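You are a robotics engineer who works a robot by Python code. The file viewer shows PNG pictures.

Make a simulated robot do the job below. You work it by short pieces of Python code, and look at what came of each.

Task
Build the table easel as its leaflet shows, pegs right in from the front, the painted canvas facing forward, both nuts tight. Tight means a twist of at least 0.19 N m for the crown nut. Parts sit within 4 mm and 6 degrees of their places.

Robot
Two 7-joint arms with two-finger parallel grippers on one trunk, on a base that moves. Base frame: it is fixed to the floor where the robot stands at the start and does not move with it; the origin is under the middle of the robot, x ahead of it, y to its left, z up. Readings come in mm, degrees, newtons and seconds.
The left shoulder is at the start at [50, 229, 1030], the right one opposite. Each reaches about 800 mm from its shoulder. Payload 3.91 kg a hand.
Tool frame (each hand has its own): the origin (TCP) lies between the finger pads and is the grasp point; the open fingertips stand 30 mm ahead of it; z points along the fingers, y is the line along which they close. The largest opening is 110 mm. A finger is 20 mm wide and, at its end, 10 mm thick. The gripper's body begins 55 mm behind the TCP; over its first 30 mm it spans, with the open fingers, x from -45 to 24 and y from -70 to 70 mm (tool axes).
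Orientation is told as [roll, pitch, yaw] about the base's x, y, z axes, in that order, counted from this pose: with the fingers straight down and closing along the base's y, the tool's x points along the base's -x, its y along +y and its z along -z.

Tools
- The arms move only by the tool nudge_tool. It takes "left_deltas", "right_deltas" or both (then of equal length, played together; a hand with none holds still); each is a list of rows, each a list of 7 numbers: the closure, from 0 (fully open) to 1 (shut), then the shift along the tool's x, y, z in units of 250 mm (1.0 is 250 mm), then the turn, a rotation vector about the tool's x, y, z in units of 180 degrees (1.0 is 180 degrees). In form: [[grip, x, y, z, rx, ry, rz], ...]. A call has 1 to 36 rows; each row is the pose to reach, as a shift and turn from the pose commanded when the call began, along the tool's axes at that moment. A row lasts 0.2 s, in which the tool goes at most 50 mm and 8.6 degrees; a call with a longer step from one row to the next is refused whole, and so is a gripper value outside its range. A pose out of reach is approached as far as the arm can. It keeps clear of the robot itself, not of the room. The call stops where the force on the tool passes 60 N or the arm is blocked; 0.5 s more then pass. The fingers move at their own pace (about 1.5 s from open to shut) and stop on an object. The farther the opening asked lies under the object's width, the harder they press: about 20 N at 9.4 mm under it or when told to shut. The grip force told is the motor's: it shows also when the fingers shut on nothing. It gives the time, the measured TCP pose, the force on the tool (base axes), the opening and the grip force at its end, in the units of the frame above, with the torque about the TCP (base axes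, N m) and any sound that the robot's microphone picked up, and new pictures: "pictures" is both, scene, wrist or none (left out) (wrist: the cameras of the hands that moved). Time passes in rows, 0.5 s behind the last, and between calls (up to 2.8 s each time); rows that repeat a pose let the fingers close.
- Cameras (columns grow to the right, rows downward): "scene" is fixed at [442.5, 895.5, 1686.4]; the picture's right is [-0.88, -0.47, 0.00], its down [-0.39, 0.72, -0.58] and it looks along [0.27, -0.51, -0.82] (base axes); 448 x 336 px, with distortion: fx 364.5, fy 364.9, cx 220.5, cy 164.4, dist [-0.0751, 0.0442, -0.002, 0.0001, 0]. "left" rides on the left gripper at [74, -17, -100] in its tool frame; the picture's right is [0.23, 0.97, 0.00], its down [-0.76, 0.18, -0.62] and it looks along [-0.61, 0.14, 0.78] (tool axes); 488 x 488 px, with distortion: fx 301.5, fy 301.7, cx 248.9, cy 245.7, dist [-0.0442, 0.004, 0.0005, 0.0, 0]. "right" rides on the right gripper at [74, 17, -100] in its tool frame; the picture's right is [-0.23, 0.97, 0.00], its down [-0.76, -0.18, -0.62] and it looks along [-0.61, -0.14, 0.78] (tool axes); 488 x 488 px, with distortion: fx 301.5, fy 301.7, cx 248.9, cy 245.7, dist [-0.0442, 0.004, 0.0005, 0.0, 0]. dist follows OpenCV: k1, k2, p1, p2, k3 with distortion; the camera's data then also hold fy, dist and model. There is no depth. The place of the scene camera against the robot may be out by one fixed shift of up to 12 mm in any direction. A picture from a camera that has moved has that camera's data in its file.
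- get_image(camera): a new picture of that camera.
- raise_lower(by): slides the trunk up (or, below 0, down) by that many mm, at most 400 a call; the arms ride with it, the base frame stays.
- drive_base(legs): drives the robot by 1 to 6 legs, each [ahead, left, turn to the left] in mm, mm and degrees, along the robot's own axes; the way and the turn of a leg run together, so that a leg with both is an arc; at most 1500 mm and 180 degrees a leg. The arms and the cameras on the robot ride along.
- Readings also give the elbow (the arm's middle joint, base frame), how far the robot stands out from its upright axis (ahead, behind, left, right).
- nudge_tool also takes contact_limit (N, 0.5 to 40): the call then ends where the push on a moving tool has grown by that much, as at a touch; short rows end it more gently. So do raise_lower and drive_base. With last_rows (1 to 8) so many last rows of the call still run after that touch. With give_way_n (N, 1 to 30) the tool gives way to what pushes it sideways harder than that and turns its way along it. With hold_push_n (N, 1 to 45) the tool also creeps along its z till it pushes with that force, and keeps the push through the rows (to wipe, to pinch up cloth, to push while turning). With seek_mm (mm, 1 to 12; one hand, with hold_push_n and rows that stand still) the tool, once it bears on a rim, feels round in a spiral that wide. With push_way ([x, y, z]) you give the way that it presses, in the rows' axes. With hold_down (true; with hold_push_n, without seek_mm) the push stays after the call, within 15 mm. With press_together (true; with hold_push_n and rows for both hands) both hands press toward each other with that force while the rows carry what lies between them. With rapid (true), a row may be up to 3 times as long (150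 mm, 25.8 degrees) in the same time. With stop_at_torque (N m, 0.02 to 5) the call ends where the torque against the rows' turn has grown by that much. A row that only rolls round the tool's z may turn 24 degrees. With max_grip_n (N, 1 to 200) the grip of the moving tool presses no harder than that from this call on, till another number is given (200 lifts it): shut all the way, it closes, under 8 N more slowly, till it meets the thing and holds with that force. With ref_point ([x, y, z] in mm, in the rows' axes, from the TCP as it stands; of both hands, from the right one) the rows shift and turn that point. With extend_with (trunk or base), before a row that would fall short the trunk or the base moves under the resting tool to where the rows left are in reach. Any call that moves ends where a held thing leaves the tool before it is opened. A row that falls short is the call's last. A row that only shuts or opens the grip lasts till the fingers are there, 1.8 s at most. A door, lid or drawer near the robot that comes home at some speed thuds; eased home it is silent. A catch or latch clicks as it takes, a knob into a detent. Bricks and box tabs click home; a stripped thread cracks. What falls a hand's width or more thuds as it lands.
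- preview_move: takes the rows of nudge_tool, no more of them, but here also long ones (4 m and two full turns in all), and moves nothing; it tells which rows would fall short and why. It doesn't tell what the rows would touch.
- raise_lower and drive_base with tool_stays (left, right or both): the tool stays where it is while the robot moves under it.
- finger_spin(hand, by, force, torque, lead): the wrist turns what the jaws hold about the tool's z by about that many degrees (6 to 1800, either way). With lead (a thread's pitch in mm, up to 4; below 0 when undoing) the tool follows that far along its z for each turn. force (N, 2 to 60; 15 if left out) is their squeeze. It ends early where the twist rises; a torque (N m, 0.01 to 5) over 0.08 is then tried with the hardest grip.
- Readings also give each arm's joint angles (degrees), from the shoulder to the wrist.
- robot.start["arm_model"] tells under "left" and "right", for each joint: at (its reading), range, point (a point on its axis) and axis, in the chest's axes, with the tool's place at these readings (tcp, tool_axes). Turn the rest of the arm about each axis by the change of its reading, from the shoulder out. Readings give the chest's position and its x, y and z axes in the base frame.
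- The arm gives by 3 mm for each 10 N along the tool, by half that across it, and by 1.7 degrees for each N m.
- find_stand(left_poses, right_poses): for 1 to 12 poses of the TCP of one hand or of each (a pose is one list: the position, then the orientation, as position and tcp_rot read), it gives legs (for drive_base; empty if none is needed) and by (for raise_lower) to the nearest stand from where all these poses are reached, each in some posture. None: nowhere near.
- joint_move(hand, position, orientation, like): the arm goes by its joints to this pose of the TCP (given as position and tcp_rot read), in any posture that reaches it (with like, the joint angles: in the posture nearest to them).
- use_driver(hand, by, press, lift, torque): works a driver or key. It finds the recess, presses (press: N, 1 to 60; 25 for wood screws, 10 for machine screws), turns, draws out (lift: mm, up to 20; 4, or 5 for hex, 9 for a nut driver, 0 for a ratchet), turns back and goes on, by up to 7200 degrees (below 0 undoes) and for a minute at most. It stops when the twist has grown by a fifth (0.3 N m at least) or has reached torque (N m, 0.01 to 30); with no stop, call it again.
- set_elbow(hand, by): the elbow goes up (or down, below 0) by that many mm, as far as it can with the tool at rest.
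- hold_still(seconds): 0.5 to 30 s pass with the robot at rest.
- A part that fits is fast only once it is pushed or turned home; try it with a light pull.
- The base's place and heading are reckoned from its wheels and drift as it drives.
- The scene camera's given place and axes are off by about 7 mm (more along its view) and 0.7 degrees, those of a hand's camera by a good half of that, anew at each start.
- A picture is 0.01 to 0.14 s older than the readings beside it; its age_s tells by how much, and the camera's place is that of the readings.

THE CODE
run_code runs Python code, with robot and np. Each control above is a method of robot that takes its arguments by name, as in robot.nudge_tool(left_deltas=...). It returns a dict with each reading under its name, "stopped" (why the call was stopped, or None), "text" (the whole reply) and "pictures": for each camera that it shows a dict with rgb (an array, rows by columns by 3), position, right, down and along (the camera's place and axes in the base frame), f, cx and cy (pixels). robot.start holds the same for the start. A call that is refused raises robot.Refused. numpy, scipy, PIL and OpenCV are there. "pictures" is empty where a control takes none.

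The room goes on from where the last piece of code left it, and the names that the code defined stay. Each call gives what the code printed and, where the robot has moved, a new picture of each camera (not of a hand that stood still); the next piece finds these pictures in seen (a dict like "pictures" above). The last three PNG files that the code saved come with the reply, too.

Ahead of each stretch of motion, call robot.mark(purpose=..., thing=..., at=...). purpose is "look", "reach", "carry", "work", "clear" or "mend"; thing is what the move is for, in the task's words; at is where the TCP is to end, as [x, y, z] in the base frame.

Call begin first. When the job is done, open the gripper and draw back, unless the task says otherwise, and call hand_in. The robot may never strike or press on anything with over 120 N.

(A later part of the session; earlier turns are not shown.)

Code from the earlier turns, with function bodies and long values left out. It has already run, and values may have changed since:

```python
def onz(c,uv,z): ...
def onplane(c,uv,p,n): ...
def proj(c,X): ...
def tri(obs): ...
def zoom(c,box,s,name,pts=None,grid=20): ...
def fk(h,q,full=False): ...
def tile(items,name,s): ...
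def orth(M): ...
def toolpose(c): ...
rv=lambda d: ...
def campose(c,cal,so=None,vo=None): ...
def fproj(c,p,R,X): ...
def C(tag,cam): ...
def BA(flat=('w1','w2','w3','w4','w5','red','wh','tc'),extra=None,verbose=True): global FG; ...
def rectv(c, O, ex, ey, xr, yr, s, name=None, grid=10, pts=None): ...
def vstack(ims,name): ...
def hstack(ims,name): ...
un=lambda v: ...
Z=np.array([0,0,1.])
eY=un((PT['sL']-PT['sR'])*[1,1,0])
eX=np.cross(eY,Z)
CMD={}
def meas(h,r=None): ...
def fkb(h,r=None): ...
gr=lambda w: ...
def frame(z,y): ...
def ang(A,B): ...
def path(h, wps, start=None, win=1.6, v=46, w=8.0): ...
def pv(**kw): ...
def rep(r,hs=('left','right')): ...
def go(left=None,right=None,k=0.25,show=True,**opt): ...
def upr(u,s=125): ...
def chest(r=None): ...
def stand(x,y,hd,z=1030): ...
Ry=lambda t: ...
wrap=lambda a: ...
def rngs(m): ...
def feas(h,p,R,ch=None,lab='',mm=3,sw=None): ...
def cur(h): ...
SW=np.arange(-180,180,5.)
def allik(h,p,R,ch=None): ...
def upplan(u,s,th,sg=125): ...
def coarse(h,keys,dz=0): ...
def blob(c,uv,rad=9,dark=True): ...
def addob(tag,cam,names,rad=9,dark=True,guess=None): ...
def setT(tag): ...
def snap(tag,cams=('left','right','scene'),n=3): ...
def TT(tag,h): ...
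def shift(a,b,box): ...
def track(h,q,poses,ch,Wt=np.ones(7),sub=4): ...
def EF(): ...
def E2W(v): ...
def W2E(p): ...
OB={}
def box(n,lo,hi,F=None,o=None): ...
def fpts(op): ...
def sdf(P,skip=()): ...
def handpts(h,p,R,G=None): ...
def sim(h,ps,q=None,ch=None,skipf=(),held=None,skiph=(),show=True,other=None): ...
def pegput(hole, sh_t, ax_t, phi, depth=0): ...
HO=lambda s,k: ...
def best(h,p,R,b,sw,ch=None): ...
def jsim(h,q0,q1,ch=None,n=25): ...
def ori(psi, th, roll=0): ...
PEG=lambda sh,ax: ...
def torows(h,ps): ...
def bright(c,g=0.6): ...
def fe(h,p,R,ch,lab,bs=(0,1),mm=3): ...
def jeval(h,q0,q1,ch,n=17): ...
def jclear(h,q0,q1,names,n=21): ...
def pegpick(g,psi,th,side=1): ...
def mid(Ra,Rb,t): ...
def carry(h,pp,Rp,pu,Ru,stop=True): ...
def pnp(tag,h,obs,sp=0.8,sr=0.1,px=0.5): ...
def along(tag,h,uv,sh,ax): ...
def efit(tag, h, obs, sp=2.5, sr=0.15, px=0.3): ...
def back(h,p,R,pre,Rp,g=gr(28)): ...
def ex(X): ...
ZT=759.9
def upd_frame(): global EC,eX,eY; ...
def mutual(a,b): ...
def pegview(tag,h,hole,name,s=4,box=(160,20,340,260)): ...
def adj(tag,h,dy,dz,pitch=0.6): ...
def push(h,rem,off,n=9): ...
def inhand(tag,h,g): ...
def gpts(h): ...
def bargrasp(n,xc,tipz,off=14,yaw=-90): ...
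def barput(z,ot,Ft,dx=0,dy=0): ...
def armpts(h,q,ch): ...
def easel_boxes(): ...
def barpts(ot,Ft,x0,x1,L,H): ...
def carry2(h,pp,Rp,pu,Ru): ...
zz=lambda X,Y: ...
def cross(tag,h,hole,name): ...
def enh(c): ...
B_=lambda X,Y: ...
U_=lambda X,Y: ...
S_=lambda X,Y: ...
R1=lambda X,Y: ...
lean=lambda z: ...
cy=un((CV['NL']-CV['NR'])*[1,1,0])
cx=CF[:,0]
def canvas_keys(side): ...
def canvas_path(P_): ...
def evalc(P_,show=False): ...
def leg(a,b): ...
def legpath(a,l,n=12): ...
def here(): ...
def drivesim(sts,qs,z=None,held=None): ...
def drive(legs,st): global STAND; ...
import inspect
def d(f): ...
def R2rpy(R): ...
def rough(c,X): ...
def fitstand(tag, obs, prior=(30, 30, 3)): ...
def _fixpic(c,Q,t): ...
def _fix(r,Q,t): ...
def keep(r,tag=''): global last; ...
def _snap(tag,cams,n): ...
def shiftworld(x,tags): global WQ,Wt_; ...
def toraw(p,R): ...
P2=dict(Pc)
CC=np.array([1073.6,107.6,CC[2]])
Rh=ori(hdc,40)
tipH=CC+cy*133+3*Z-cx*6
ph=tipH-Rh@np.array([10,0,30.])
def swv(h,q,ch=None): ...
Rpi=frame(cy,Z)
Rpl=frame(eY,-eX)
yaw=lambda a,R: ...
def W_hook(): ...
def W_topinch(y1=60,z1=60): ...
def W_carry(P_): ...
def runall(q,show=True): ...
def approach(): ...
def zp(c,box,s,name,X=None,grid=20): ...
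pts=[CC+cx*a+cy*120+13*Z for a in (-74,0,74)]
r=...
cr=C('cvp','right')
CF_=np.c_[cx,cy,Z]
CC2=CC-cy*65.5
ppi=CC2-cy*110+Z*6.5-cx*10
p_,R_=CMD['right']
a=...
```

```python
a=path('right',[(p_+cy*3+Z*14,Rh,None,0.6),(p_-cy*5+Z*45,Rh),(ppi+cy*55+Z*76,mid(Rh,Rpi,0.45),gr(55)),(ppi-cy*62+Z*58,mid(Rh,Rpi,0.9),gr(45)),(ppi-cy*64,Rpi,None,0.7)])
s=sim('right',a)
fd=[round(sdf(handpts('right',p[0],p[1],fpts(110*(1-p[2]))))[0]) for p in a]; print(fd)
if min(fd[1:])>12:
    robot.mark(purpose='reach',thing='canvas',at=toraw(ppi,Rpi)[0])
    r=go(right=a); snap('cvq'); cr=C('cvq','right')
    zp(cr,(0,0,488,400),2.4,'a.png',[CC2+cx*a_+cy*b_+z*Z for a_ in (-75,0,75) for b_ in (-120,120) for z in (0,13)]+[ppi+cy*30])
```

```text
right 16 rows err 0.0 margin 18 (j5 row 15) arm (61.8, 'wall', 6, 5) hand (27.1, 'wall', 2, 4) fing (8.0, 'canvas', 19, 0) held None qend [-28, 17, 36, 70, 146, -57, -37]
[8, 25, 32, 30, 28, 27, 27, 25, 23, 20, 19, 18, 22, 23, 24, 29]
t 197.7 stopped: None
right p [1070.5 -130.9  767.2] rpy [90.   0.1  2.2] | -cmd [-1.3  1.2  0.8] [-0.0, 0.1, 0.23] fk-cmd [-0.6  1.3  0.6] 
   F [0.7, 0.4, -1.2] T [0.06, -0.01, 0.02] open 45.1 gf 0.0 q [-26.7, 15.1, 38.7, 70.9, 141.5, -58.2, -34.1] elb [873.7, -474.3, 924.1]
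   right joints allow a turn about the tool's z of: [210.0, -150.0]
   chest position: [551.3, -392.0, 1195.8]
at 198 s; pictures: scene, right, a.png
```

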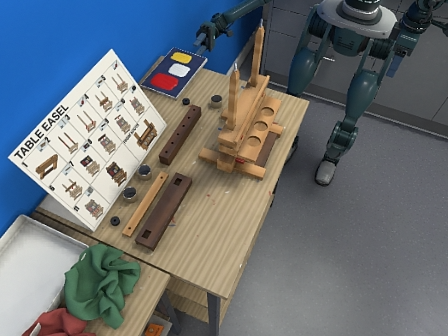

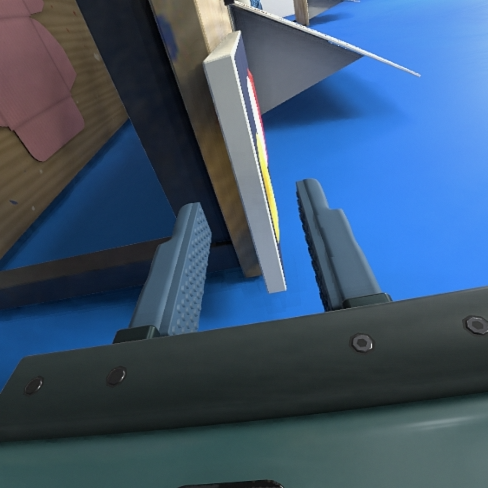

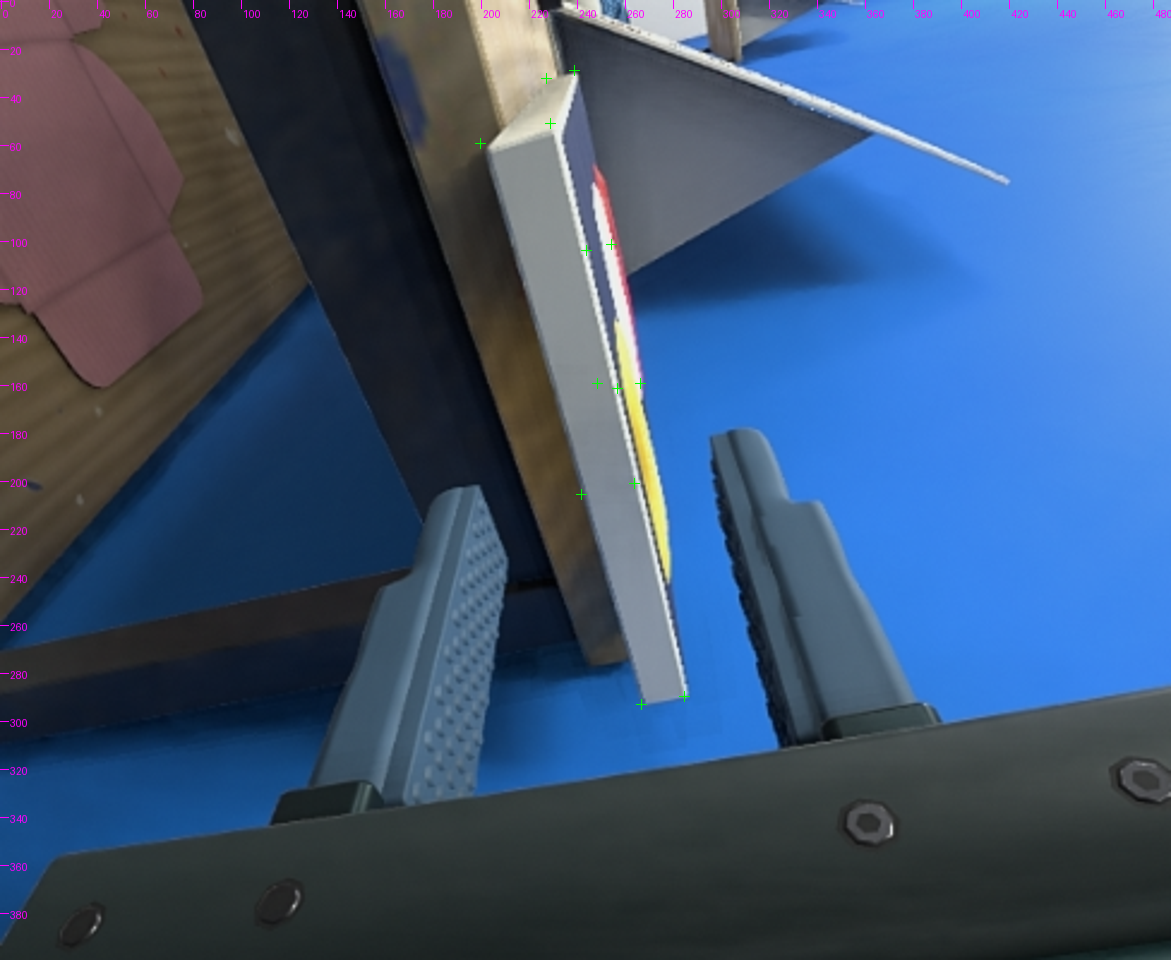

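```python
ppi=CC2-cy*110+Z*6.8-cx*10
a=path('right',[(ppi-cy*14,Rpi,gr(32),0.6),(ppi,Rpi,gr(28),0.25)])
r=go(right=a,show=False)
r=go(right=[(ppi,Rpi,1.0)]); snap('cvg'); cr=C('cvg','right')
zp(cr,(0,0,488,400),2.4,'a.png',[CC2+cx*a_+cy*b_+z*Z for a_ in (-75,0,75) for b_ in (-120,120) for z in (0,12)])
```

```text
t 199.7 stopped: None
right p [1070.5  -68.2  769. ] rpy [90.2 -0.1  1.8] | -cmd [ 0.8 -0.1  2.3] [0.2, -0.09, -0.17] fk-cmd [-0.7  0.6  1.1] 
   F [-1.2, 0.7, 3.1] T [0.04, -0.03, 0.0] open 15.9 gf 20.3 q [-18.8, 16.2, 35.3, 69.0, 137.9, -52.7, -32.8] elb [880.5, -434.5, 912.2]
   right joints allow a turn about the tool's z of: [210.0, -150.0]
   chest position: [551.1, -392.0, 1195.8]
at 200 s; pictures: scene, right, a.png
```

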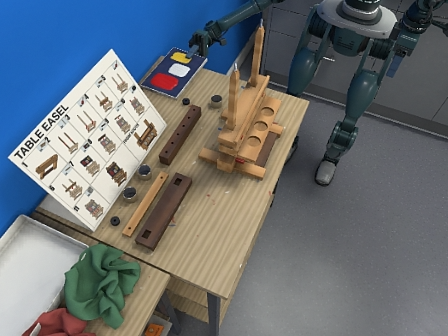

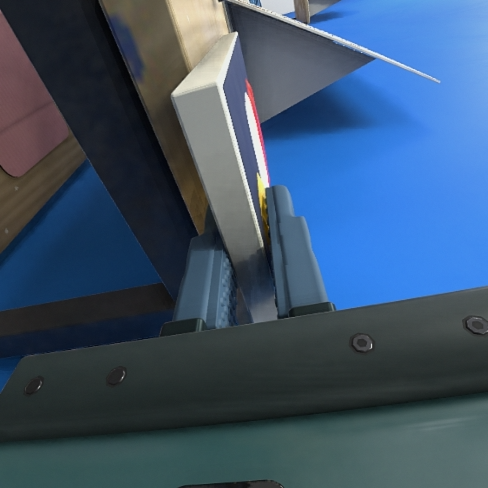

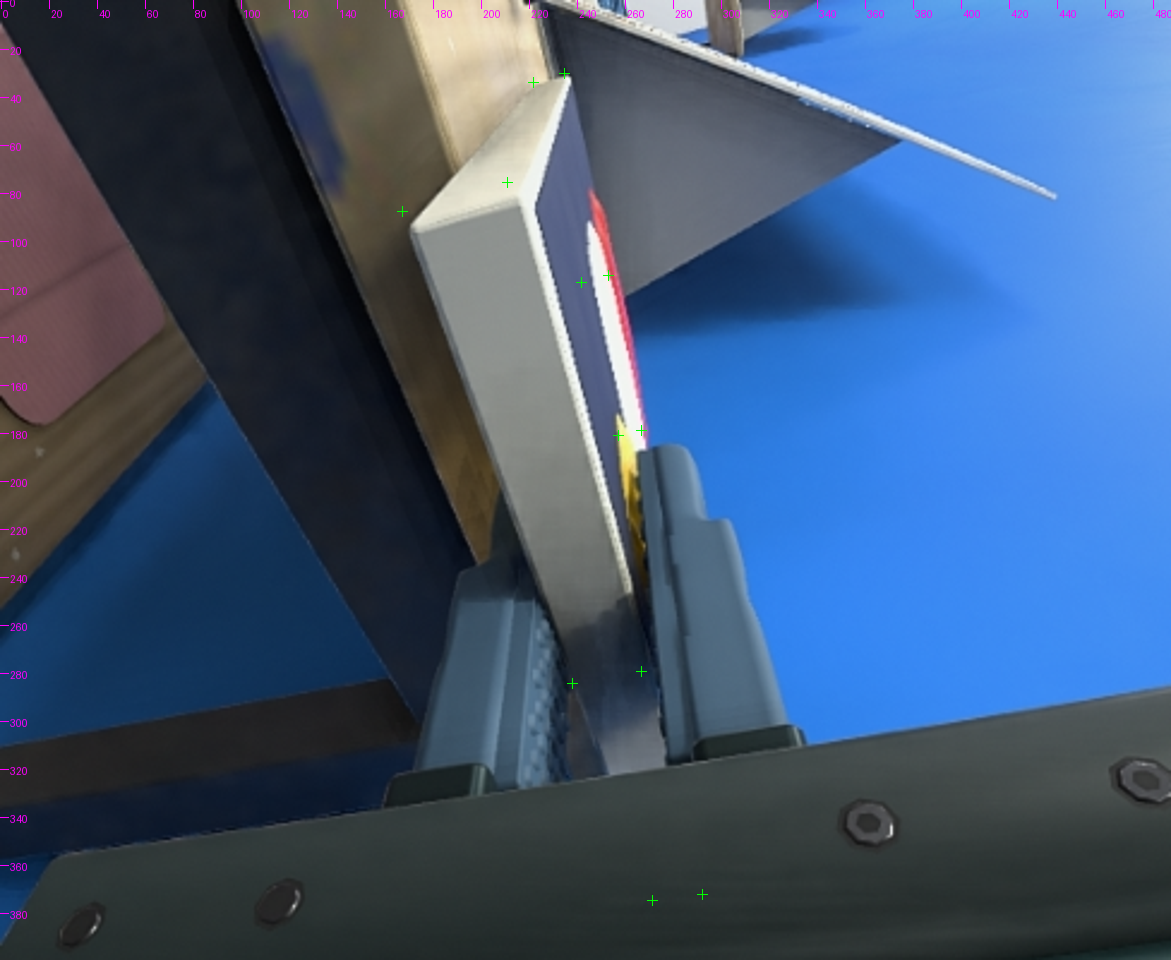

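```python
zp(cr,(150,150,350,340),6,'a.png')
p_,R_=TT('cvg','right')
for uv in ((171.5,95),(217,83),(230,36),(237,32)):
    for z in (0,): 
        X=onplane(cr,uv,CC2-cx*75,cx); print(uv,np.round(CF_.T@(X-CC2),1))
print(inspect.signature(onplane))
zoom(C('cvg','scene'),(130,20,250,120),8,'b.png')
```

```text
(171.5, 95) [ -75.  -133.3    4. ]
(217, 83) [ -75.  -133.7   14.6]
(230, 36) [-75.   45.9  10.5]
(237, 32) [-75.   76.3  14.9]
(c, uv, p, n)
at 200 s; pictures: a.png, b.png
```

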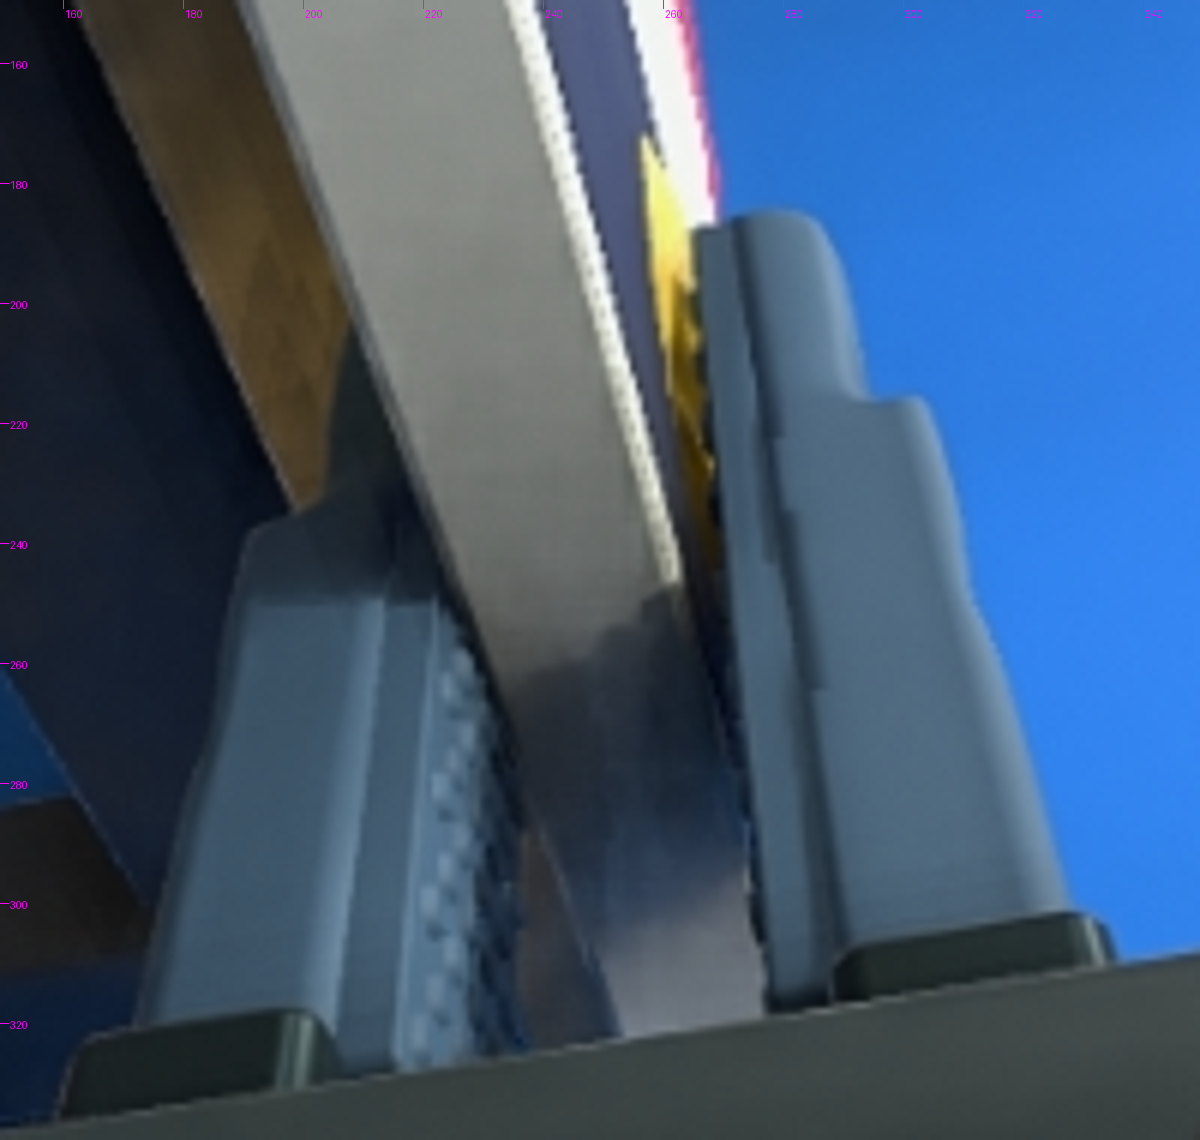

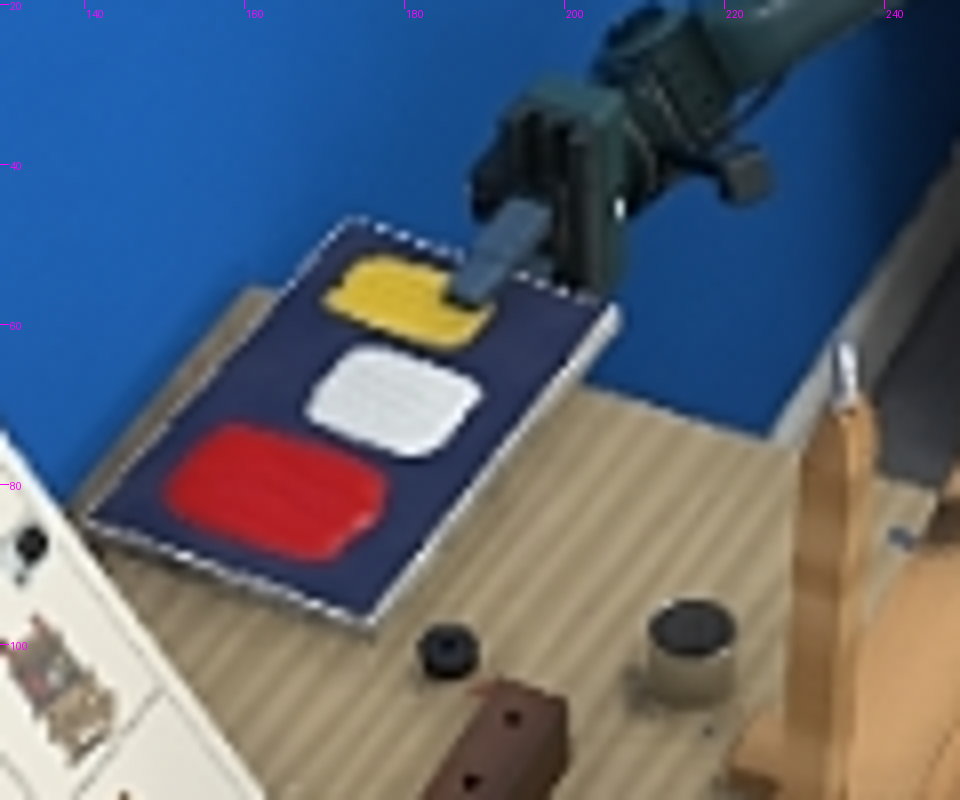

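```python
cq=C('cvq','right')
for nm,u1,u2 in (('top',(231.2,54.1),(217,83)),('bot',(203.3,61.6),(171.5,95))):
    print(nm,tri([(cq,u1),(cr,u2)]))
OB.pop('canvas',None)
held=np.array([[x_,y_,z_] for x_ in np.linspace(-85,65,6) for y_ in (-8,8) for z_ in np.linspace(-10,230,25)])
ppl=E2W((-19.7,-136,241)); print([lean(z) for z in (176,240,326)])
p_,R_=CMD['right']
pre=ppl+Z*24-eX*22
W=[(p_+Z*15,Rpi,None,0.35),(ppi+Z*70-cx*10,Rpi,None,0.8),(np.array([970,P2['y2'],P2['zm']]),yaw(P2['yw']*P2['k2'],mid(Rpi,Rpl,P2['r2'])),None,0.85),(np.array([850,P2['ym'],ppl[2]+30]),yaw(P2['yw'],Rpl),None,0.85),(np.array([735,-5,ppl[2]+30]),yaw(P2['yw']*.7,Rpl),None,0.85),(pre,yaw(4,Rpl),None,0.6)]
a=path('right',W)
s=sim('right',a,held=held,skiph=('table',))
for p,(q,e) in zip(a,s['tr']):
    print(p[0].round(),R2rpy(p[1]).round(),sdf(handpts('right',p[0],p[1],held))[:2],sdf(handpts('right',p[0],p[1]))[:2],q.round().astype(int))
pv(right=a)
```

```text
top (array([1005.9,  -91.1,  774.2]), [0.0, 0.0])
bot (array([1006.1,  -87.3,  762.1]), [0.2, 0.2])
[-1.0879999999999999, -1.6, -2.288]
Traceback (most recent call last):
  File "code130", line 12, in <module>
    s=sim('right',a,held=held,skiph=('table',))
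  File "code36", line 49, in sim
    hd=min((sdf(handpts(h,p[0],p[1],held),skiph)+(i,) for i,p in enumerate(ps)),key=lambda t:t[0]) if held is not None else None
       ~~~^^^^^^^^^^^^^^^^^^^^^^^^^^^^^^^^^^^^^^^^^^^^^^^^^^^^^^^^^^^^^^^^^^^^^^^^^^^^^^^^^^^^^^^^
  File "code36", line 49, in <genexpr>
    hd=min((sdf(handpts(h,p[0],p[1],held),skiph)+(i,) for i,p in enumerate(ps)),key=lambda t:t[0]) if held is not None else None
                ~~~~~~~^^^^^^^^^^^^^^^^^^
  File "code36", line 42, in handpts
    G=gpts(h) if G is None else G;return np.c_[p+G[:,:3]@R.T,G[:,3]]
                                                             ~^^^^^
IndexError: index 3 is out of bounds for axis 1 with size 3
at 200 s; pictures: none, as the robot has not moved
```

```python
pT,RT=TT('cvg','right')
def tp(c,T,v): return np.ravel(proj(c,T[0]+T[1]@np.array(v,float)))
for z_ in (-20,-15,-10,-5,0,30): print(z_,tp(cr,(pT,RT),(10,-8,z_)).round(1),tp(cr,(pT,RT),(10,8,z_)).round(1))
for zz in (-20,-15,-10,-5):
    print(zz,'corner bot',tp(cr,(pT,RT),(65,-8,zz)).round(1),'top',tp(cr,(pT,RT),(65,4,zz)).round(1))
held=np.c_[held[:,:3],np.zeros(len(held))]
s=sim('right',a,held=held,skiph=('table',))
for p,(q,e) in zip(a,s['tr']):
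    print(p[0].round(),R2rpy(p[1]).round(),sdf(handpts('right',p[0],p[1],held))[:2],sdf(handpts('right',p[0],p[1]))[:2],q.round().astype(int))
pv(right=a)
```

```text
-20 [223.2 265.7] [269.1 257.4]
-15 [224.  256.3] [268.2 248.1]
-10 [224.8 247.4] [267.4 239.4]
-5 [225.5 239.2] [266.7 231.3]
0 [226.1 231.6] [265.9 223.7]
30 [229.3 194.5] [262.5 187.4]
-20 corner bot [158.5  96.7] top [207.2  83.4]
-15 corner bot [163.2  92.1] top [209.3  79.5]
-10 corner bot [167.3  88. ] top [211.2  76. ]
-5 corner bot [171.1  84.3] top [212.9  72.9]
right 28 rows err 0.0 margin 2 (j2 row 27) arm (108.7, 'wall', 6, 0) hand (74.1, 'wall', 135, 0) fing (6.5, 'table', 19, 0) held (16.0, 'lip', 251, 27) qend [-10, -21, -5, 127, 17, -33, -36]
[1070.  -68.  772.] [90. -0.  2.] (4.3, 'table') (74.1, 'wall') [-19  16  35  70 138 -52 -32]
[1067.  -68.  792.] [90. -0.  2.] (24.5, 'table') (76.3, 'wall') [-22  16  35  76 137 -49 -29]
[1061.  -68.  825.] [90. -1.  2.] (33.2, 'wall') (82.3, 'wall') [-26  17  35  85 137 -44 -24]
[1049.  -68.  856.] [91. -4.  4.] (51.1, 'wall') (91.2, 'wall') [-30  17  36  93 135 -42 -23]
[1034.  -69.  884.] [ 91. -10.   6.] (67.5, 'wall') (100.1, 'wall') [-32  18  36  99 133 -41 -24]
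[1018.  -69.  913.] [ 92. -16.   9.] (84.1, 'wall') (106.6, 'wall') [-35  18  37 106 131 -40 -25]
[1002.  -69.  941.] [ 92. -22.  11.] (101.7, 'wall') (113.1, 'wall') [-37  20  38 111 129 -39 -26]
[987. -69. 969.] [ 91. -28.  14.] (106.9, 'pegR2') (119.7, 'wall') [-39  22  39 117 127 -38 -26]
[972. -69. 993.] [ 91. -34.  17.] (93.8, 'pegR2') (126.0, 'wall') [-41  23  40 121 125 -38 -26]
[ 958.  -71. 1003.] [ 92. -40.  19.] (81.8, 'pegR2') (130.8, 'wall') [-40  23  41 123 124 -40 -31]
[ 945.  -74. 1006.] [ 94. -46.  20.] (68.6, 'ledgeOn') (134.7, 'wall') [-39  21  41 124 124 -44 -36]
[ 932.  -77. 1010.] [ 96. -52.  22.] (50.6, 'upR') (138.6, 'wall') [-38  20  40 124 124 -47 -42]
[ 919.  -79. 1013.] [ 97. -58.  23.] (36.4, 'upR') (142.4, 'wall') [-38  20  40 125 123 -50 -47]
[ 906.  -82. 1017.] [ 98. -64.  25.] (30.6, 'upR') (146.4, 'wall') [-37  19  40 126 122 -53 -52]
[ 893.  -85. 1020.] [100. -70.  26.] (27.5, 'upR') (150.7, 'wall') [-36  19  40 127 122 -55 -56]
[ 880.  -88. 1023.] [101. -76.  28.] (25.7, 'upR') (155.5, 'wall') [-36  20  39 128 120 -57 -61]
[ 867.  -90. 1027.] [103. -82.  29.] (24.3, 'lip') (160.7, 'wall') [-35  20  39 130 119 -59 -65]
[ 852.  -90. 1030.] [104. -88.  30.] (23.2, 'lip') (169.7, 'wall') [-35  21  37 132 117 -59 -68]
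[ 828.  -77. 1031.] [103. -90.  29.] (23.4, 'lip') (195.1, 'wall') [-33  21  32 135 111 -54 -66]
[ 798.  -54. 1031.] [130. -90.   0.] (22.6, 'lip') (198.1, 'table') [-30  21  23 137  99 -46 -60]
[ 768.  -30. 1031.] [126. -90.   0.] (22.7, 'lip') (173.2, 'ledgeOn') [-26  20  14 139  84 -39 -51]
[ 741.   -8. 1031.] [123. -90.   0.] (23.1, 'lip') (146.6, 'ledgeOn') [-21  16   6 138  67 -37 -41]
[ 727.   11. 1030.] [119. -90.   0.] (21.4, 'lip') (129.9, 'ledgeOn') [-17   9   2 138  54 -38 -37]
[ 719.   29. 1029.] [114. -90.   0.] (19.7, 'lip') (117.2, 'ledgeOn') [-15   2  -1 136  44 -39 -35]
[ 711.   46. 1027.] [109. -90.   0.] (18.6, 'lip') (104.8, 'ledgeOn') [-13  -5  -3 134  34 -38 -34]
[ 703.   64. 1026.] [105. -90.   0.] (17.4, 'lip') (93.2, 'ledgeOn') [-12 -12  -4 131  26 -37 -35]
[ 695.   79. 1025.] [101. -90.   0.] (16.4, 'lip') (81.3, 'lip') [-10 -18  -5 128  19 -35 -35]
[ 693.   84. 1025.] [ 99. -90.   0.] (16.0, 'lip') (77.2, 'lip') [-10 -21  -5 127  17 -33 -36]
28 rows: right hand would fall short: row 26 (row 26: the arm would meet the robot's body; short by 9.0 mm and 2.0 degrees; another posture of the arm reaches the last pose; with extend_with the robot looks for a place from which the rows are in reach)
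at 200 s; pictures: scene
```

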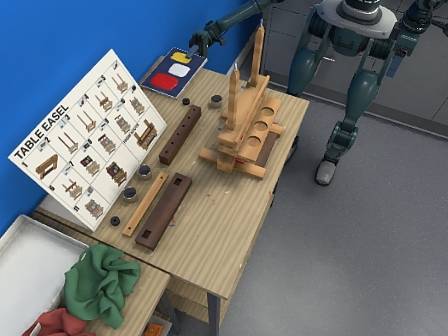

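```python
Qp,mgp,elp=allik('right',ppl,Rpl)
for sw in range(10,120,10):
    i=np.argmin(abs(SW-sw)); print(sw,Qp[0][i].round(),Qp[1][i].round(),elp[i].round())
Qs,mgs,els=allik('right',*CMD['right']); cur('right')
for sw in range(35,75,5):
    i=np.argmin(abs(SW-sw)); 
    if Qs[1][i][4]>163 or Qs[1][i][4]<0: break
    print(sw,Qs[1][i].round(),els[i].round(),end=' '); s=sim('right',a,q=Qs[1][i],show=False); print(round(s['err'],1),s['q'].round())
```

```text
10 [  -5.   10.  -20.  124.  153.   30. -149.] [ -5.  10. -20. 124. -27. -30.  31.] [ 835. -362.  889.]
20 [  -2.   18.  -26.  124.  146.   35. -134.] [ -2.  18. -26. 124. -34. -35.  46.] [ 876. -346.  899.]
30 [   3.   26.  -33.  124.  141.   40. -122.] [  3.  26. -33. 124. -39. -40.  58.] [ 914. -326.  914.]
40 [   9.   33.  -40.  124.  138.   46. -112.] [  9.  33. -40. 124. -42. -46.  68.] [ 947. -302.  935.]
50 [  16.   39.  -50.  124.  137.   52. -104.] [ 16.  39. -50. 124. -43. -52.  76.] [ 974. -276.  960.]
60 [ 26.  44. -61. 124. 137.  58. -96.] [ 26.  44. -61. 124. -43. -58.  84.] [ 995. -249.  989.]
70 [ 38.  47. -74. 124. 137.  65. -88.] [ 38.  47. -74. 124. -43. -65.  92.] [1008. -220. 1022.]
80 [ 51.  49. -89. 124. 139.  71. -81.] [ 51.  49. -89. 124. -41. -71.  99.] [1014. -191. 1057.]
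90 [  64.   48. -104.  124.  141.   76.  -74.] [  64.   48. -104.  124.  -39.  -76.  106.] [1012. -164. 1093.]
100 [  75.   45. -117.  124.  145.   82.  -67.] [  75.   45. -117.  124.  -35.  -82.  113.] [1002. -138. 1128.]
110 [  85.   40. -129.  124.  148.   87.  -59.] [  85.   40. -129.  124.  -32.  -87.  121.] [ 985. -114. 1163.]
right branch 1 swivel 45.0 err 1.1
35 [-15.  12.  42.  69. 128. -57. -28.] [ 862. -420.  903.] 0.0 [-10. -21.  -5. 127.  18. -34. -37.]
40 [-17.  14.  38.  69. 133. -54. -31.] [ 872. -428.  908.] 0.0 [-10. -21.  -5. 127.  17. -34. -36.]
45 [-19.  17.  35.  69. 139. -52. -33.] [ 882. -435.  913.] 0.0 [-10. -20.  -6. 127.  17. -33. -35.]
50 [-21.  19.  31.  69. 145. -51. -36.] [ 893. -442.  919.] 0.0 [-10. -18.  -7. 127.  14. -33. -30.]
55 [-22.  21.  27.  69. 151. -49. -39.] [ 904. -447.  925.] 0.0 [ -9. -15.  -8. 127.  11. -32. -25.]
60 [-23.  24.  24.  69. 157. -48. -43.] [ 915. -451.  932.] 0.0 [  20.   38.  -51.  127.  143.   52. -109.]
at 200 s; pictures: none, as the robot has not moved
```

```python
for k in (17,20,22,24):
    Qs,mgs,els=allik('right',a[k][0],a[k][1]); s0=sim('right',a[:k+1],show=False); print('row',k,a[k][0].round(),s0['q'].round(),swv('right',s0['q']))
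    for sw in range(10,100,10):
        i=np.argmin(abs(SW-sw)); q=Qs[1][i].copy()
        s=sim('right',a[k+1:]+path('right',[(ppl+Z*20,Rpl),(ppl,Rpl)],start=a[-1]),q=q,show=False); print('  ',sw,q.round(),els[i].round(),round(s['err'],1),round(s['mg']),s['q'].round(), 'minq6',round(min(abs(x[5]) for x,e in s['tr'])))
```

```text
row 17 [ 852.  -90. 1030.] [-35.  21.  37. 132. 117. -59. -68.] (1, np.float64(45.0), array([ 898., -506.,  951.]))
   10 [-13.  -3.  50. 132. 100. -91. -57.] [ 784. -407.  890.] 0.0 2 [-11. -19.  -3. 124.  18. -28. -36.] minq6 28
   20 [-19.   3.  46. 132. 104. -81. -59.] [ 814. -442.  900.] 0.0 2 [-11. -19.  -3. 124.  18. -28. -36.] minq6 28
   30 [-26.  10.  42. 132. 109. -73. -62.] [ 847. -472.  916.] 0.0 2 [-11. -20.  -3. 124.  18. -28. -36.] minq6 28
   40 [-32.  17.  39. 132. 114. -64. -65.] [ 881. -496.  938.] 0.0 3 [-11. -19.  -3. 124.  17. -28. -35.] minq6 28
   50 [-38.  24.  36. 132. 120. -56. -70.] [ 915. -514.  965.] 0.0 5 [-11. -17.  -4. 124.  15. -27. -31.] minq6 27
   60 [-43.  31.  35. 132. 128. -48. -77.] [ 948. -525.  996.] 0.0 5 [-11. -17.  -4. 124.  14. -27. -30.] minq6 6
   70 [-50.  39.  34. 132. 138. -41. -86.] [ 980. -529. 1031.] 0.0 5 [  14.   38.  -47.  124.  137.   51. -106.] minq6 1
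   80 [-56.  46.  34. 132. 152. -36. -98.] [1009. -525. 1068.] 0.0 5 [   8.   32.  -40.  124.  138.   46. -113.] minq6 1
   90 [ -64.   53.   36.  132.  168.  -33. -113.] [1035. -514. 1106.] 0.0 3 [   3.   26.  -32.  124.  141.   40. -123.] minq6 1
row 20 [ 768.  -30. 1031.] [-26.  20.  14. 139.  84. -39. -51.] (1, np.float64(30.0), array([ 882., -464.,  923.]))
   10 [-20.   1.  21. 139.  79. -60. -55.] [ 792. -438.  898.] 0.0 2 [-11. -19.  -3. 124.  18. -28. -36.] minq6 28
   20 [-23.   9.  18. 139.  82. -51. -53.] [ 837. -454.  907.] 0.0 2 [-11. -20.  -3. 124.  18. -28. -36.] minq6 28
   30 [-25.  18.  15. 139.  84. -41. -51.] [ 882. -464.  923.] 0.0 3 [-11. -19.  -3. 124.  18. -28. -36.] minq6 28
   40 [-28.  27.  12. 139.  85. -32. -50.] [ 926. -467.  944.] 0.0 5 [-11. -17.  -4. 124.  15. -27. -31.] minq6 27
   50 [-30.  36.   9. 139.  88. -23. -48.] [ 966. -465.  970.] 0.0 6 [-11. -15.  -5. 124.  12. -26. -26.] minq6 25
   60 [-31.  45.   6. 139.  90. -13. -48.] [1003. -456. 1000.] 0.0 6 [-11. -13.  -6. 124.   9. -26. -22.] minq6 21
   70 [-32.  54.   3. 139.  98.  -4. -52.] [1035. -441. 1033.] 0.0 6 [  17.   39.  -50.  124.  137.   52. -104.] minq6 20
   80 [-32.  64.  -1. 139. -94.  -6. 143.] [1061. -421. 1069.] 0.4 5 [ 16.  39. -50. 124. -43. -52.  76.] minq6 20
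   90 [-31.  73.  -6. 139. -89. -15. 141.] [1080. -395. 1106.] 0.0 6 [ 17.  39. -50. 124. -43. -52.  76.] minq6 20
row 22 [ 727.   11. 1030.] [-17.   9.   2. 138.  54. -38. -37.] (1, np.float64(10.0), array([ 823., -425.,  896.]))
   10 [-17.   7.   3. 138.  55. -40. -38.] [ 823. -425.  896.] 0.0 2 [-11. -19.  -3. 124.  18. -28. -36.] minq6 28
   20 [-17.  16.  -1. 138.  50. -32. -29.] [ 870. -425.  906.] 0.0 6 [-11. -16.  -5. 124.  13. -27. -28.] minq6 27
   30 [-17.  26.  -6. 138.  41. -25. -15.] [ 915. -419.  922.] 0.0 8 [-10. -11.  -8. 124.   5. -26. -17.] minq6 26
   40 [-15.  35. -10. 138.  26. -20.   5.] [ 957. -408.  943.] 0.0 8 [ -9.  -4. -12. 124.  -7. -26.   1.] minq6 26
   50 [-13.  44. -16. 138.   2. -18.  34.] [ 994. -392.  969.] 0.0 8 [ -6.   9. -19. 124. -25. -30.  29.] minq6 24
   60 [ -8.  52. -23. 138. -22. -19.  63.] [1026. -371.  999.] 0.0 8 [  3.  26. -32. 124. -39. -40.  57.] minq6 27
   70 [ -0.  60. -34. 138. -39. -24.  85.] [1051. -347. 1033.] 0.0 8 [ 12.  36. -45. 124. -43. -49.  72.] minq6 32
   80 [ 14.  67. -50. 138. -49. -31. 100.] [1068. -320. 1069.] 0.0 8 [ 22.  42. -57. 124. -43. -56.  81.] minq6 37
   90 [ 37.  71. -76. 138. -54. -38. 110.] [1077. -290. 1105.] 0.0 8 [ 39.  48. -76. 124. -42. -65.  93.] minq6 45
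row 24 [ 711.   46. 1027.] [-13.  -5.  -3. 134.  34. -38. -34.] (1, np.float64(-5.0), array([ 765., -400.,  890.]))
   10 [-11.  10. -10. 134.  20. -31.  -9.] [ 836. -394.  892.] 0.0 13 [-10.  -8.  -9. 124.   1. -26. -11.] minq6 26
   20 [ -9.  19. -15. 134.   7. -29.   9.] [ 882. -384.  902.] 0.0 13 [ -9.  -1. -13. 124. -11. -26.   7.] minq6 26
   30 [ -6.  28. -20. 134.  -6. -29.  29.] [ 924. -370.  918.] 0.0 13 [ -6.   9. -19. 124. -24. -30.  28.] minq6 30
   40 [ -2.  36. -27. 134. -19. -31.  47.] [ 962. -351.  940.] 0.0 13 [ -1.  19. -27. 124. -35. -36.  47.] minq6 35
   50 [  4.  44. -35. 134. -29. -34.  63.] [ 994. -328.  966.] 0.0 13 [  6.  30. -36. 124. -41. -43.  63.] minq6 40
   60 [ 12.  51. -45. 134. -36. -39.  76.] [1020. -303.  997.] 0.0 13 [ 14.  38. -47. 124. -43. -51.  74.] minq6 45
   70 [ 25.  56. -59. 134. -40. -45.  87.] [1039. -276. 1031.] 0.0 13 [ 25.  44. -60. 124. -43. -58.  84.] minq6 51
   80 [ 41.  60. -77. 134. -43. -51.  97.] [1049. -247. 1068.] 0.0 13 [ 40.  48. -77. 124. -42. -66.  93.] minq6 57
   90 [ 59.  60. -97. 134. -44. -58. 105.] [1052. -218. 1105.] 0.0 13 [ 56.  49. -95. 124. -40. -73. 102.] minq6 64
at 200 s; pictures: none, as the robot has not moved
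```

```python
W=W[:-1]+[(a[23][0],a[23][1],None,0.6)]
a1=path('right',W); s=sim('right',a1,held=held,skiph=('table',)); r=pv(right=a1)
if 'every row' in r['text']:
    robot.mark(purpose='carry',thing='canvas',at=toraw(ppl,Rpl)[0])
    r=go(right=a1); snap('cv1'); cr=C('cv1','right')
    T_=TT('cv1','right')
    EP=[E2W((x_+lean(z_),y_-0.6*z_/370,z_)) for x_,y_,z_ in ((-8,-101,176),(-8,-79,176),(-8,79,176),(-8,101,176),(-34,-138,184),(-26,-138,184),(-26,-138,176),(-34,-138,156),(-34,138,184),(-8,-101,360),(-8,101,360),(-8,79,360))]
    zp(cr,(0,0,488,400),2.4,'a.png',EP+[T_[0]+T_[1]@np.array([x_,y_,z_]) for x_ in (63,-87) for y_ in (-8,4) for z_ in (-11,229)])
```

```text
right 25 rows err 0.0 margin 5 (j4 row 21) arm (108.7, 'wall', 6, 0) hand (74.1, 'wall', 135, 0) fing (6.5, 'table', 19, 0) held (19.7, 'lip', 257, 24) qend [-15, 2, -1, 136, 44, -39, -35]
25 rows: every row is in reach
t 205.2 stopped: None
right p [ 720.    27.9 1027.6] rpy [ 66.2 -89.6  48.2] | -cmd [ 0.9 -0.7 -1. ] [-0.3, 0.27, 0.27] fk-cmd [ 1.1 -0.3 -0.3] 
   F [0.2, -0.7, -1.8] T [-0.17, -0.1, 0.01] open 16.1 gf 20.4 q [-15.1, 2.8, -0.7, 136.1, 43.9, -38.5, -34.0] elb [801.0, -412.1, 892.7]
   right joints allow a turn about the tool's z of: [10.0, -270.0]
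   chest position: [551.3, -391.9, 1195.8]
at 205 s; pictures: scene, right, a.png
```

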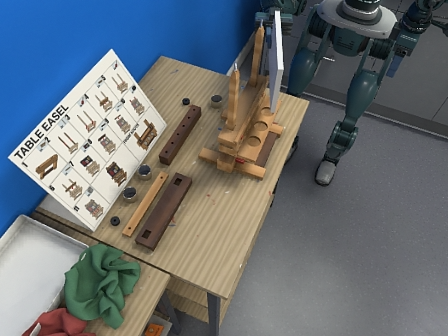

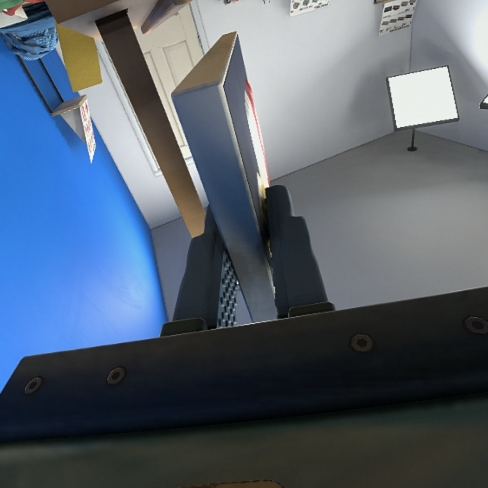

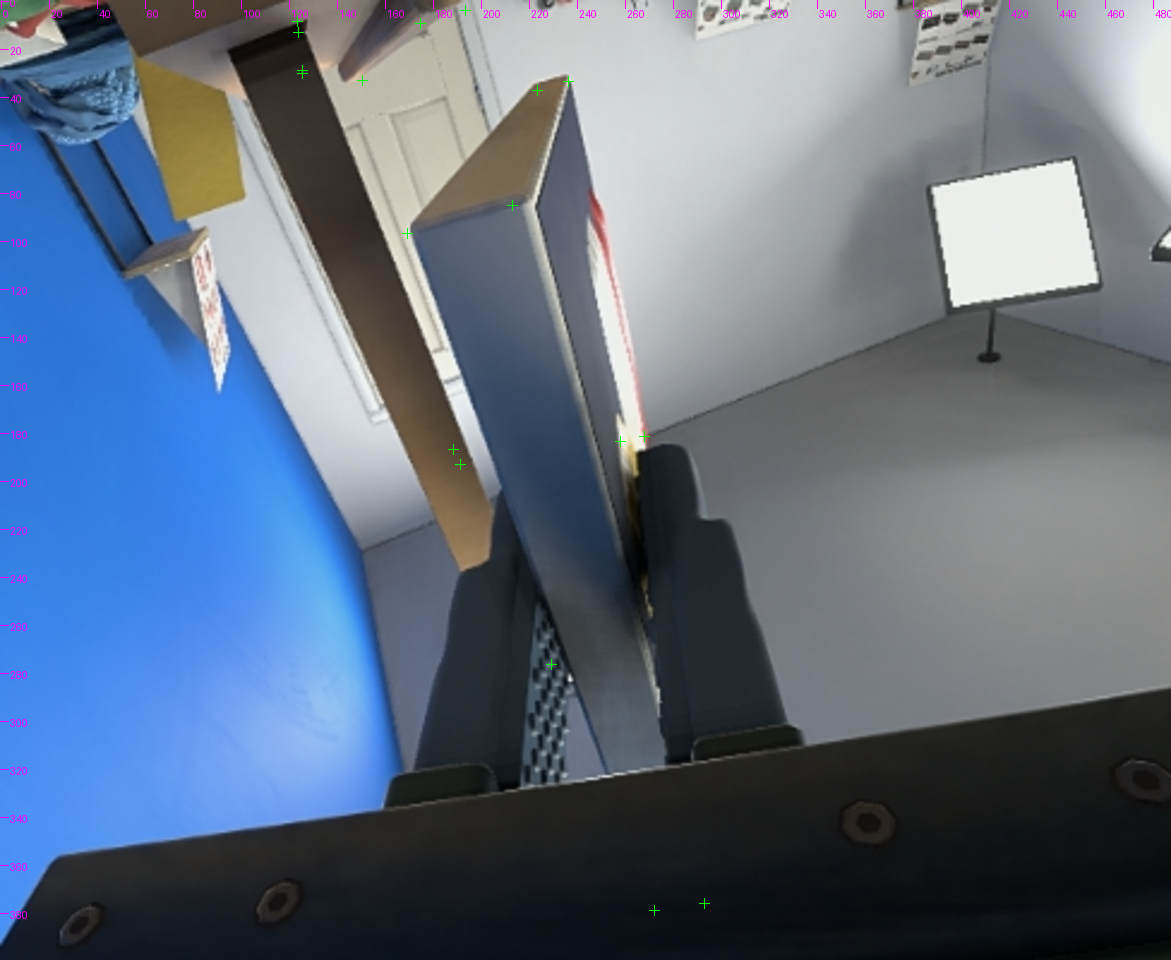

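```python
r=keep(robot.set_elbow(hand='right',by=60)); rep(r,('right',))
ppl=E2W((-19.4,-136,176+63.5))
pre=ppl+Z*20-eX*8-eY*4
p_,R_=CMD['right']
a=path('right',[(pre-eX*8-eY*12+Z*2,yaw(4,Rpl),None,0.6),(pre,Rpl,None,0.3)])
s=sim('right',a,held=held); r=pv(right=a)
if 'every row' in r['text']:
    r=go(right=a); snap('cv2'); cr=C('cv2','right'); T_=TT('cv2','right')
    zp(cr,(60,0,400,300),3.4,'a.png',EP+[T_[0]+T_[1]@np.array([x_,y_,z_]) for x_ in (63,-87) for y_ in (-8,5) for z_ in (-11,229)])
    zoom(C('cv2','scene'),(200,0,320,150),7,'b.png')
```

```text
t 206.8 stopped: None
right p [ 720.4   29.1 1026.9] rpy [ 63.4 -89.7  51. ] | -cmd [ 1.   0.5 -1.6] [-0.18, 0.13, 0.21] fk-cmd [ 0.5 -0.1 -1.5] 
   F [0.1, 0.0, -1.4] T [-0.19, -0.08, 0.01] open 16.1 gf 19.6 q [-8.5, 38.0, -19.7, 136.0, -4.8, -23.6, 36.3] elb [973.1, -375.3, 949.2]
   chest position: [551.5, -391.7, 1195.5]
right 7 rows err 0.0 margin 8 (j4 row 0) arm (189.5, 'lip', 6, 6) hand (76.8, 'lip', 111, 6) fing (9.8, 'upR', 1, 6) held (10.6, 'lip', 277, 6) qend [-4, 11, -22, 127, -27, -35, 32]
7 rows: every row is in reach
t 208.7 stopped: None
right p [ 706.3   80.8 1019.3] rpy [-23.7 -89.7 119.1] | -cmd [-1.  -1.  -0.1] [-0.26, -0.15, 0.14] fk-cmd [-0.3  0.2 -0.6] 
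   F [0.1, -0.2, -1.3] T [-0.18, -0.04, 0.0] open 16.1 gf 19.9 q [-3.6, 11.0, -22.1, 127.4, -25.9, -35.2, 30.6] elb [839.6, -354.3, 889.1]
   right joints allow a turn about the tool's z of: [30.0, -310.0]
   chest position: [551.4, -391.8, 1195.6]
at 209 s; pictures: scene, right, a.png, b.png
```

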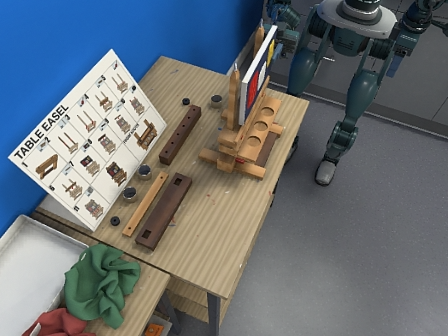

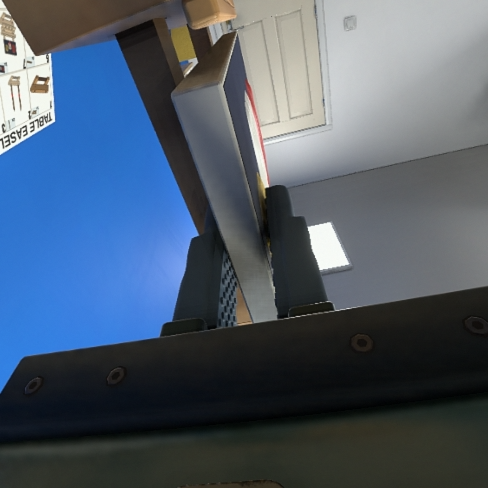

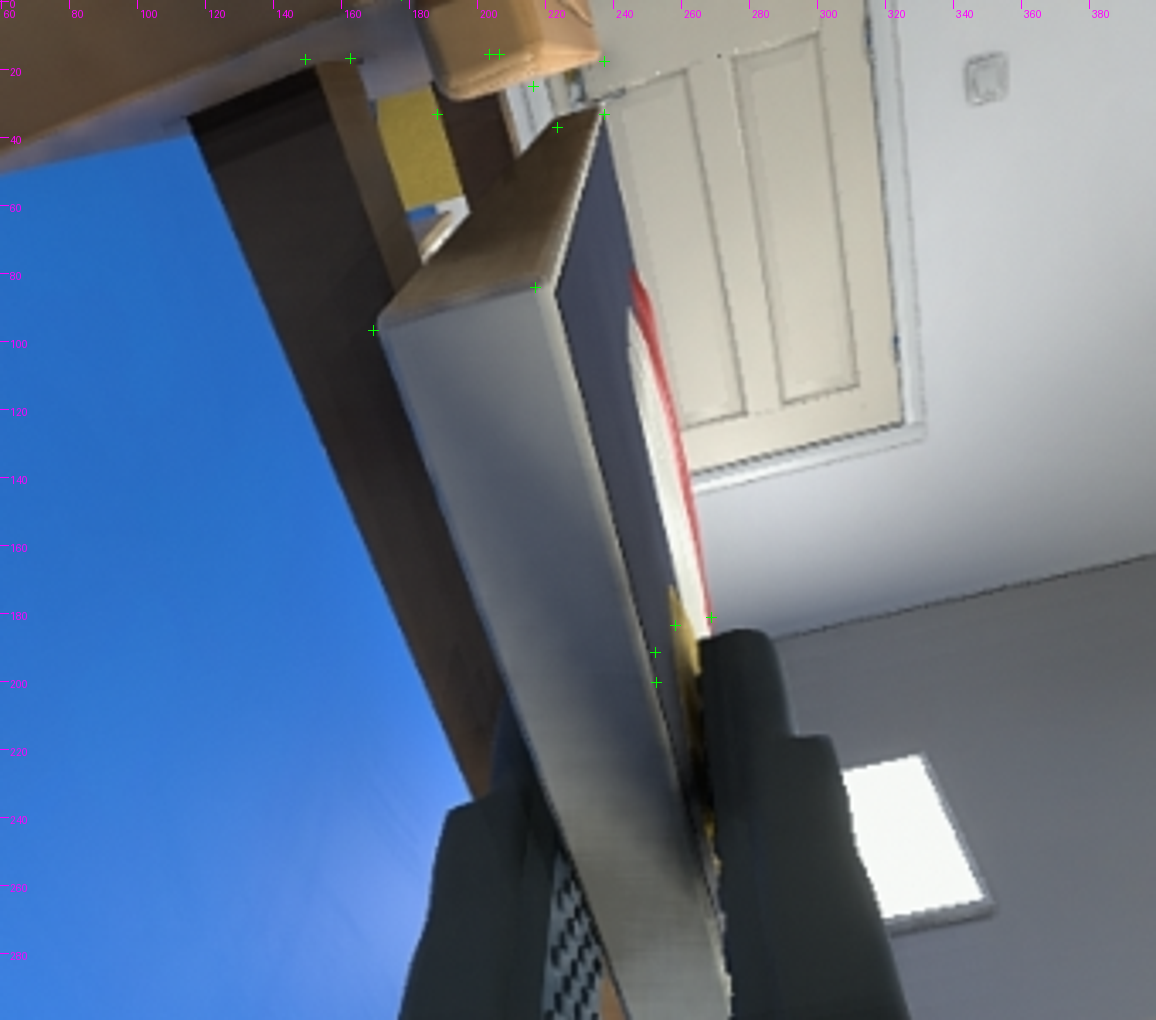

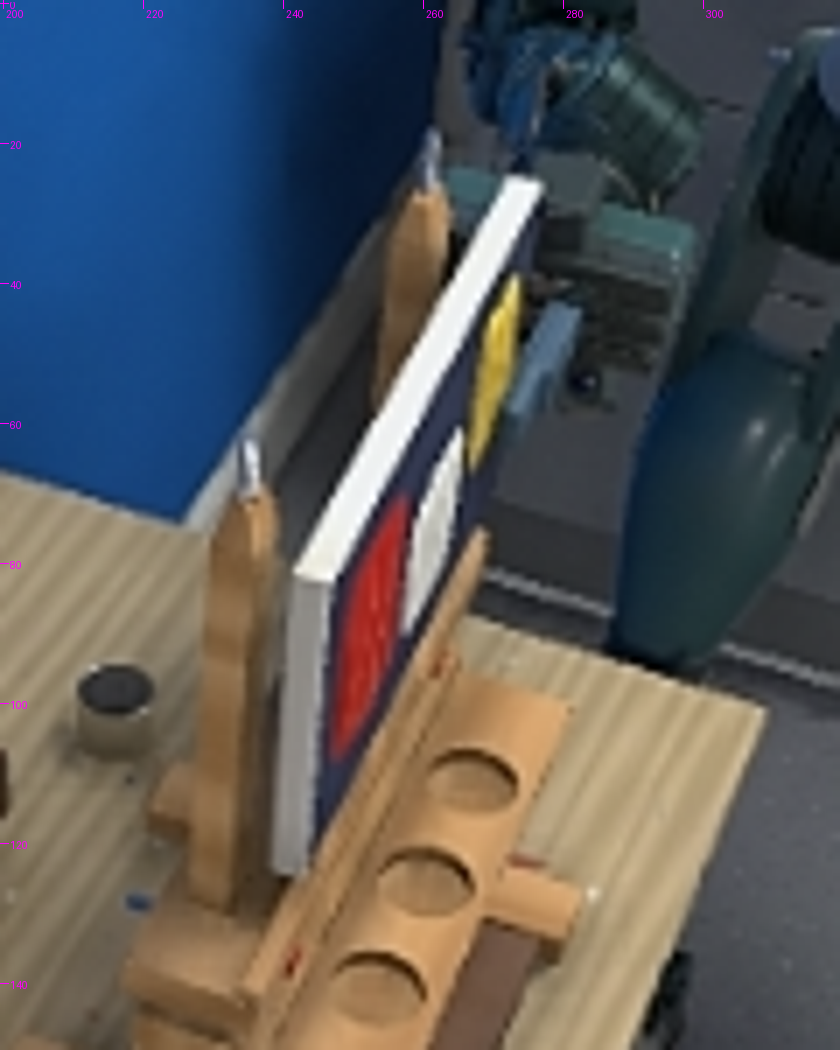

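```python
Rpl2=rv([0,0,-0.3])@rv(eY*-0.45)@Rpl
ppl2=ppl-eX*0.3
a=path('right',[(ppl2+Z*14,Rpl2,None,0.15),(ppl2-Z*2.0,Rpl2,None,0.1)])
r=go(right=a,contact_limit=3); snap('cv3'); cr=C('cv3','right'); T_=TT('cv3','right'); print(W2E(T_[0]))
zp(cr,(60,0,400,300),3.4,'a.png',EP)
zoom(C('cv3','scene'),(200,0,320,150),7,'b.png')
```

```text
t 210.7 stopped: stopped in row 7 (right hand): the force on the tool changed by as much as was asked; the commanded pose now lies on the row's line, as far along as the tool got
right p [713.4  86.7 998.1] rpy [-131.1  -89.4 -133.9] | -cmd [-1.3  0.3  0.7] [0.39, 0.03, 0.04] fk-cmd [-0.4 -0.6  1.9] 
   F [0.5, 1.3, 0.2] T [-0.03, -0.03, 0.01] open 16.1 gf 20.3 q [-5.6, 10.2, -20.2, 124.2, -27.9, -29.8, 32.0] elb [833.4, -362.8, 889.0]
   right joints allow a turn about the tool's z of: [40.0, -300.0]
   chest position: [551.3, -391.9, 1195.5]
   stopped in row 7 (right hand): the force on the tool changed by as much as was asked; the commanded pose now lies on the row's line, as far along as the tool got
[ -20.2 -136.3  239.1]
at 211 s; pictures: scene, right, a.png, b.png
```

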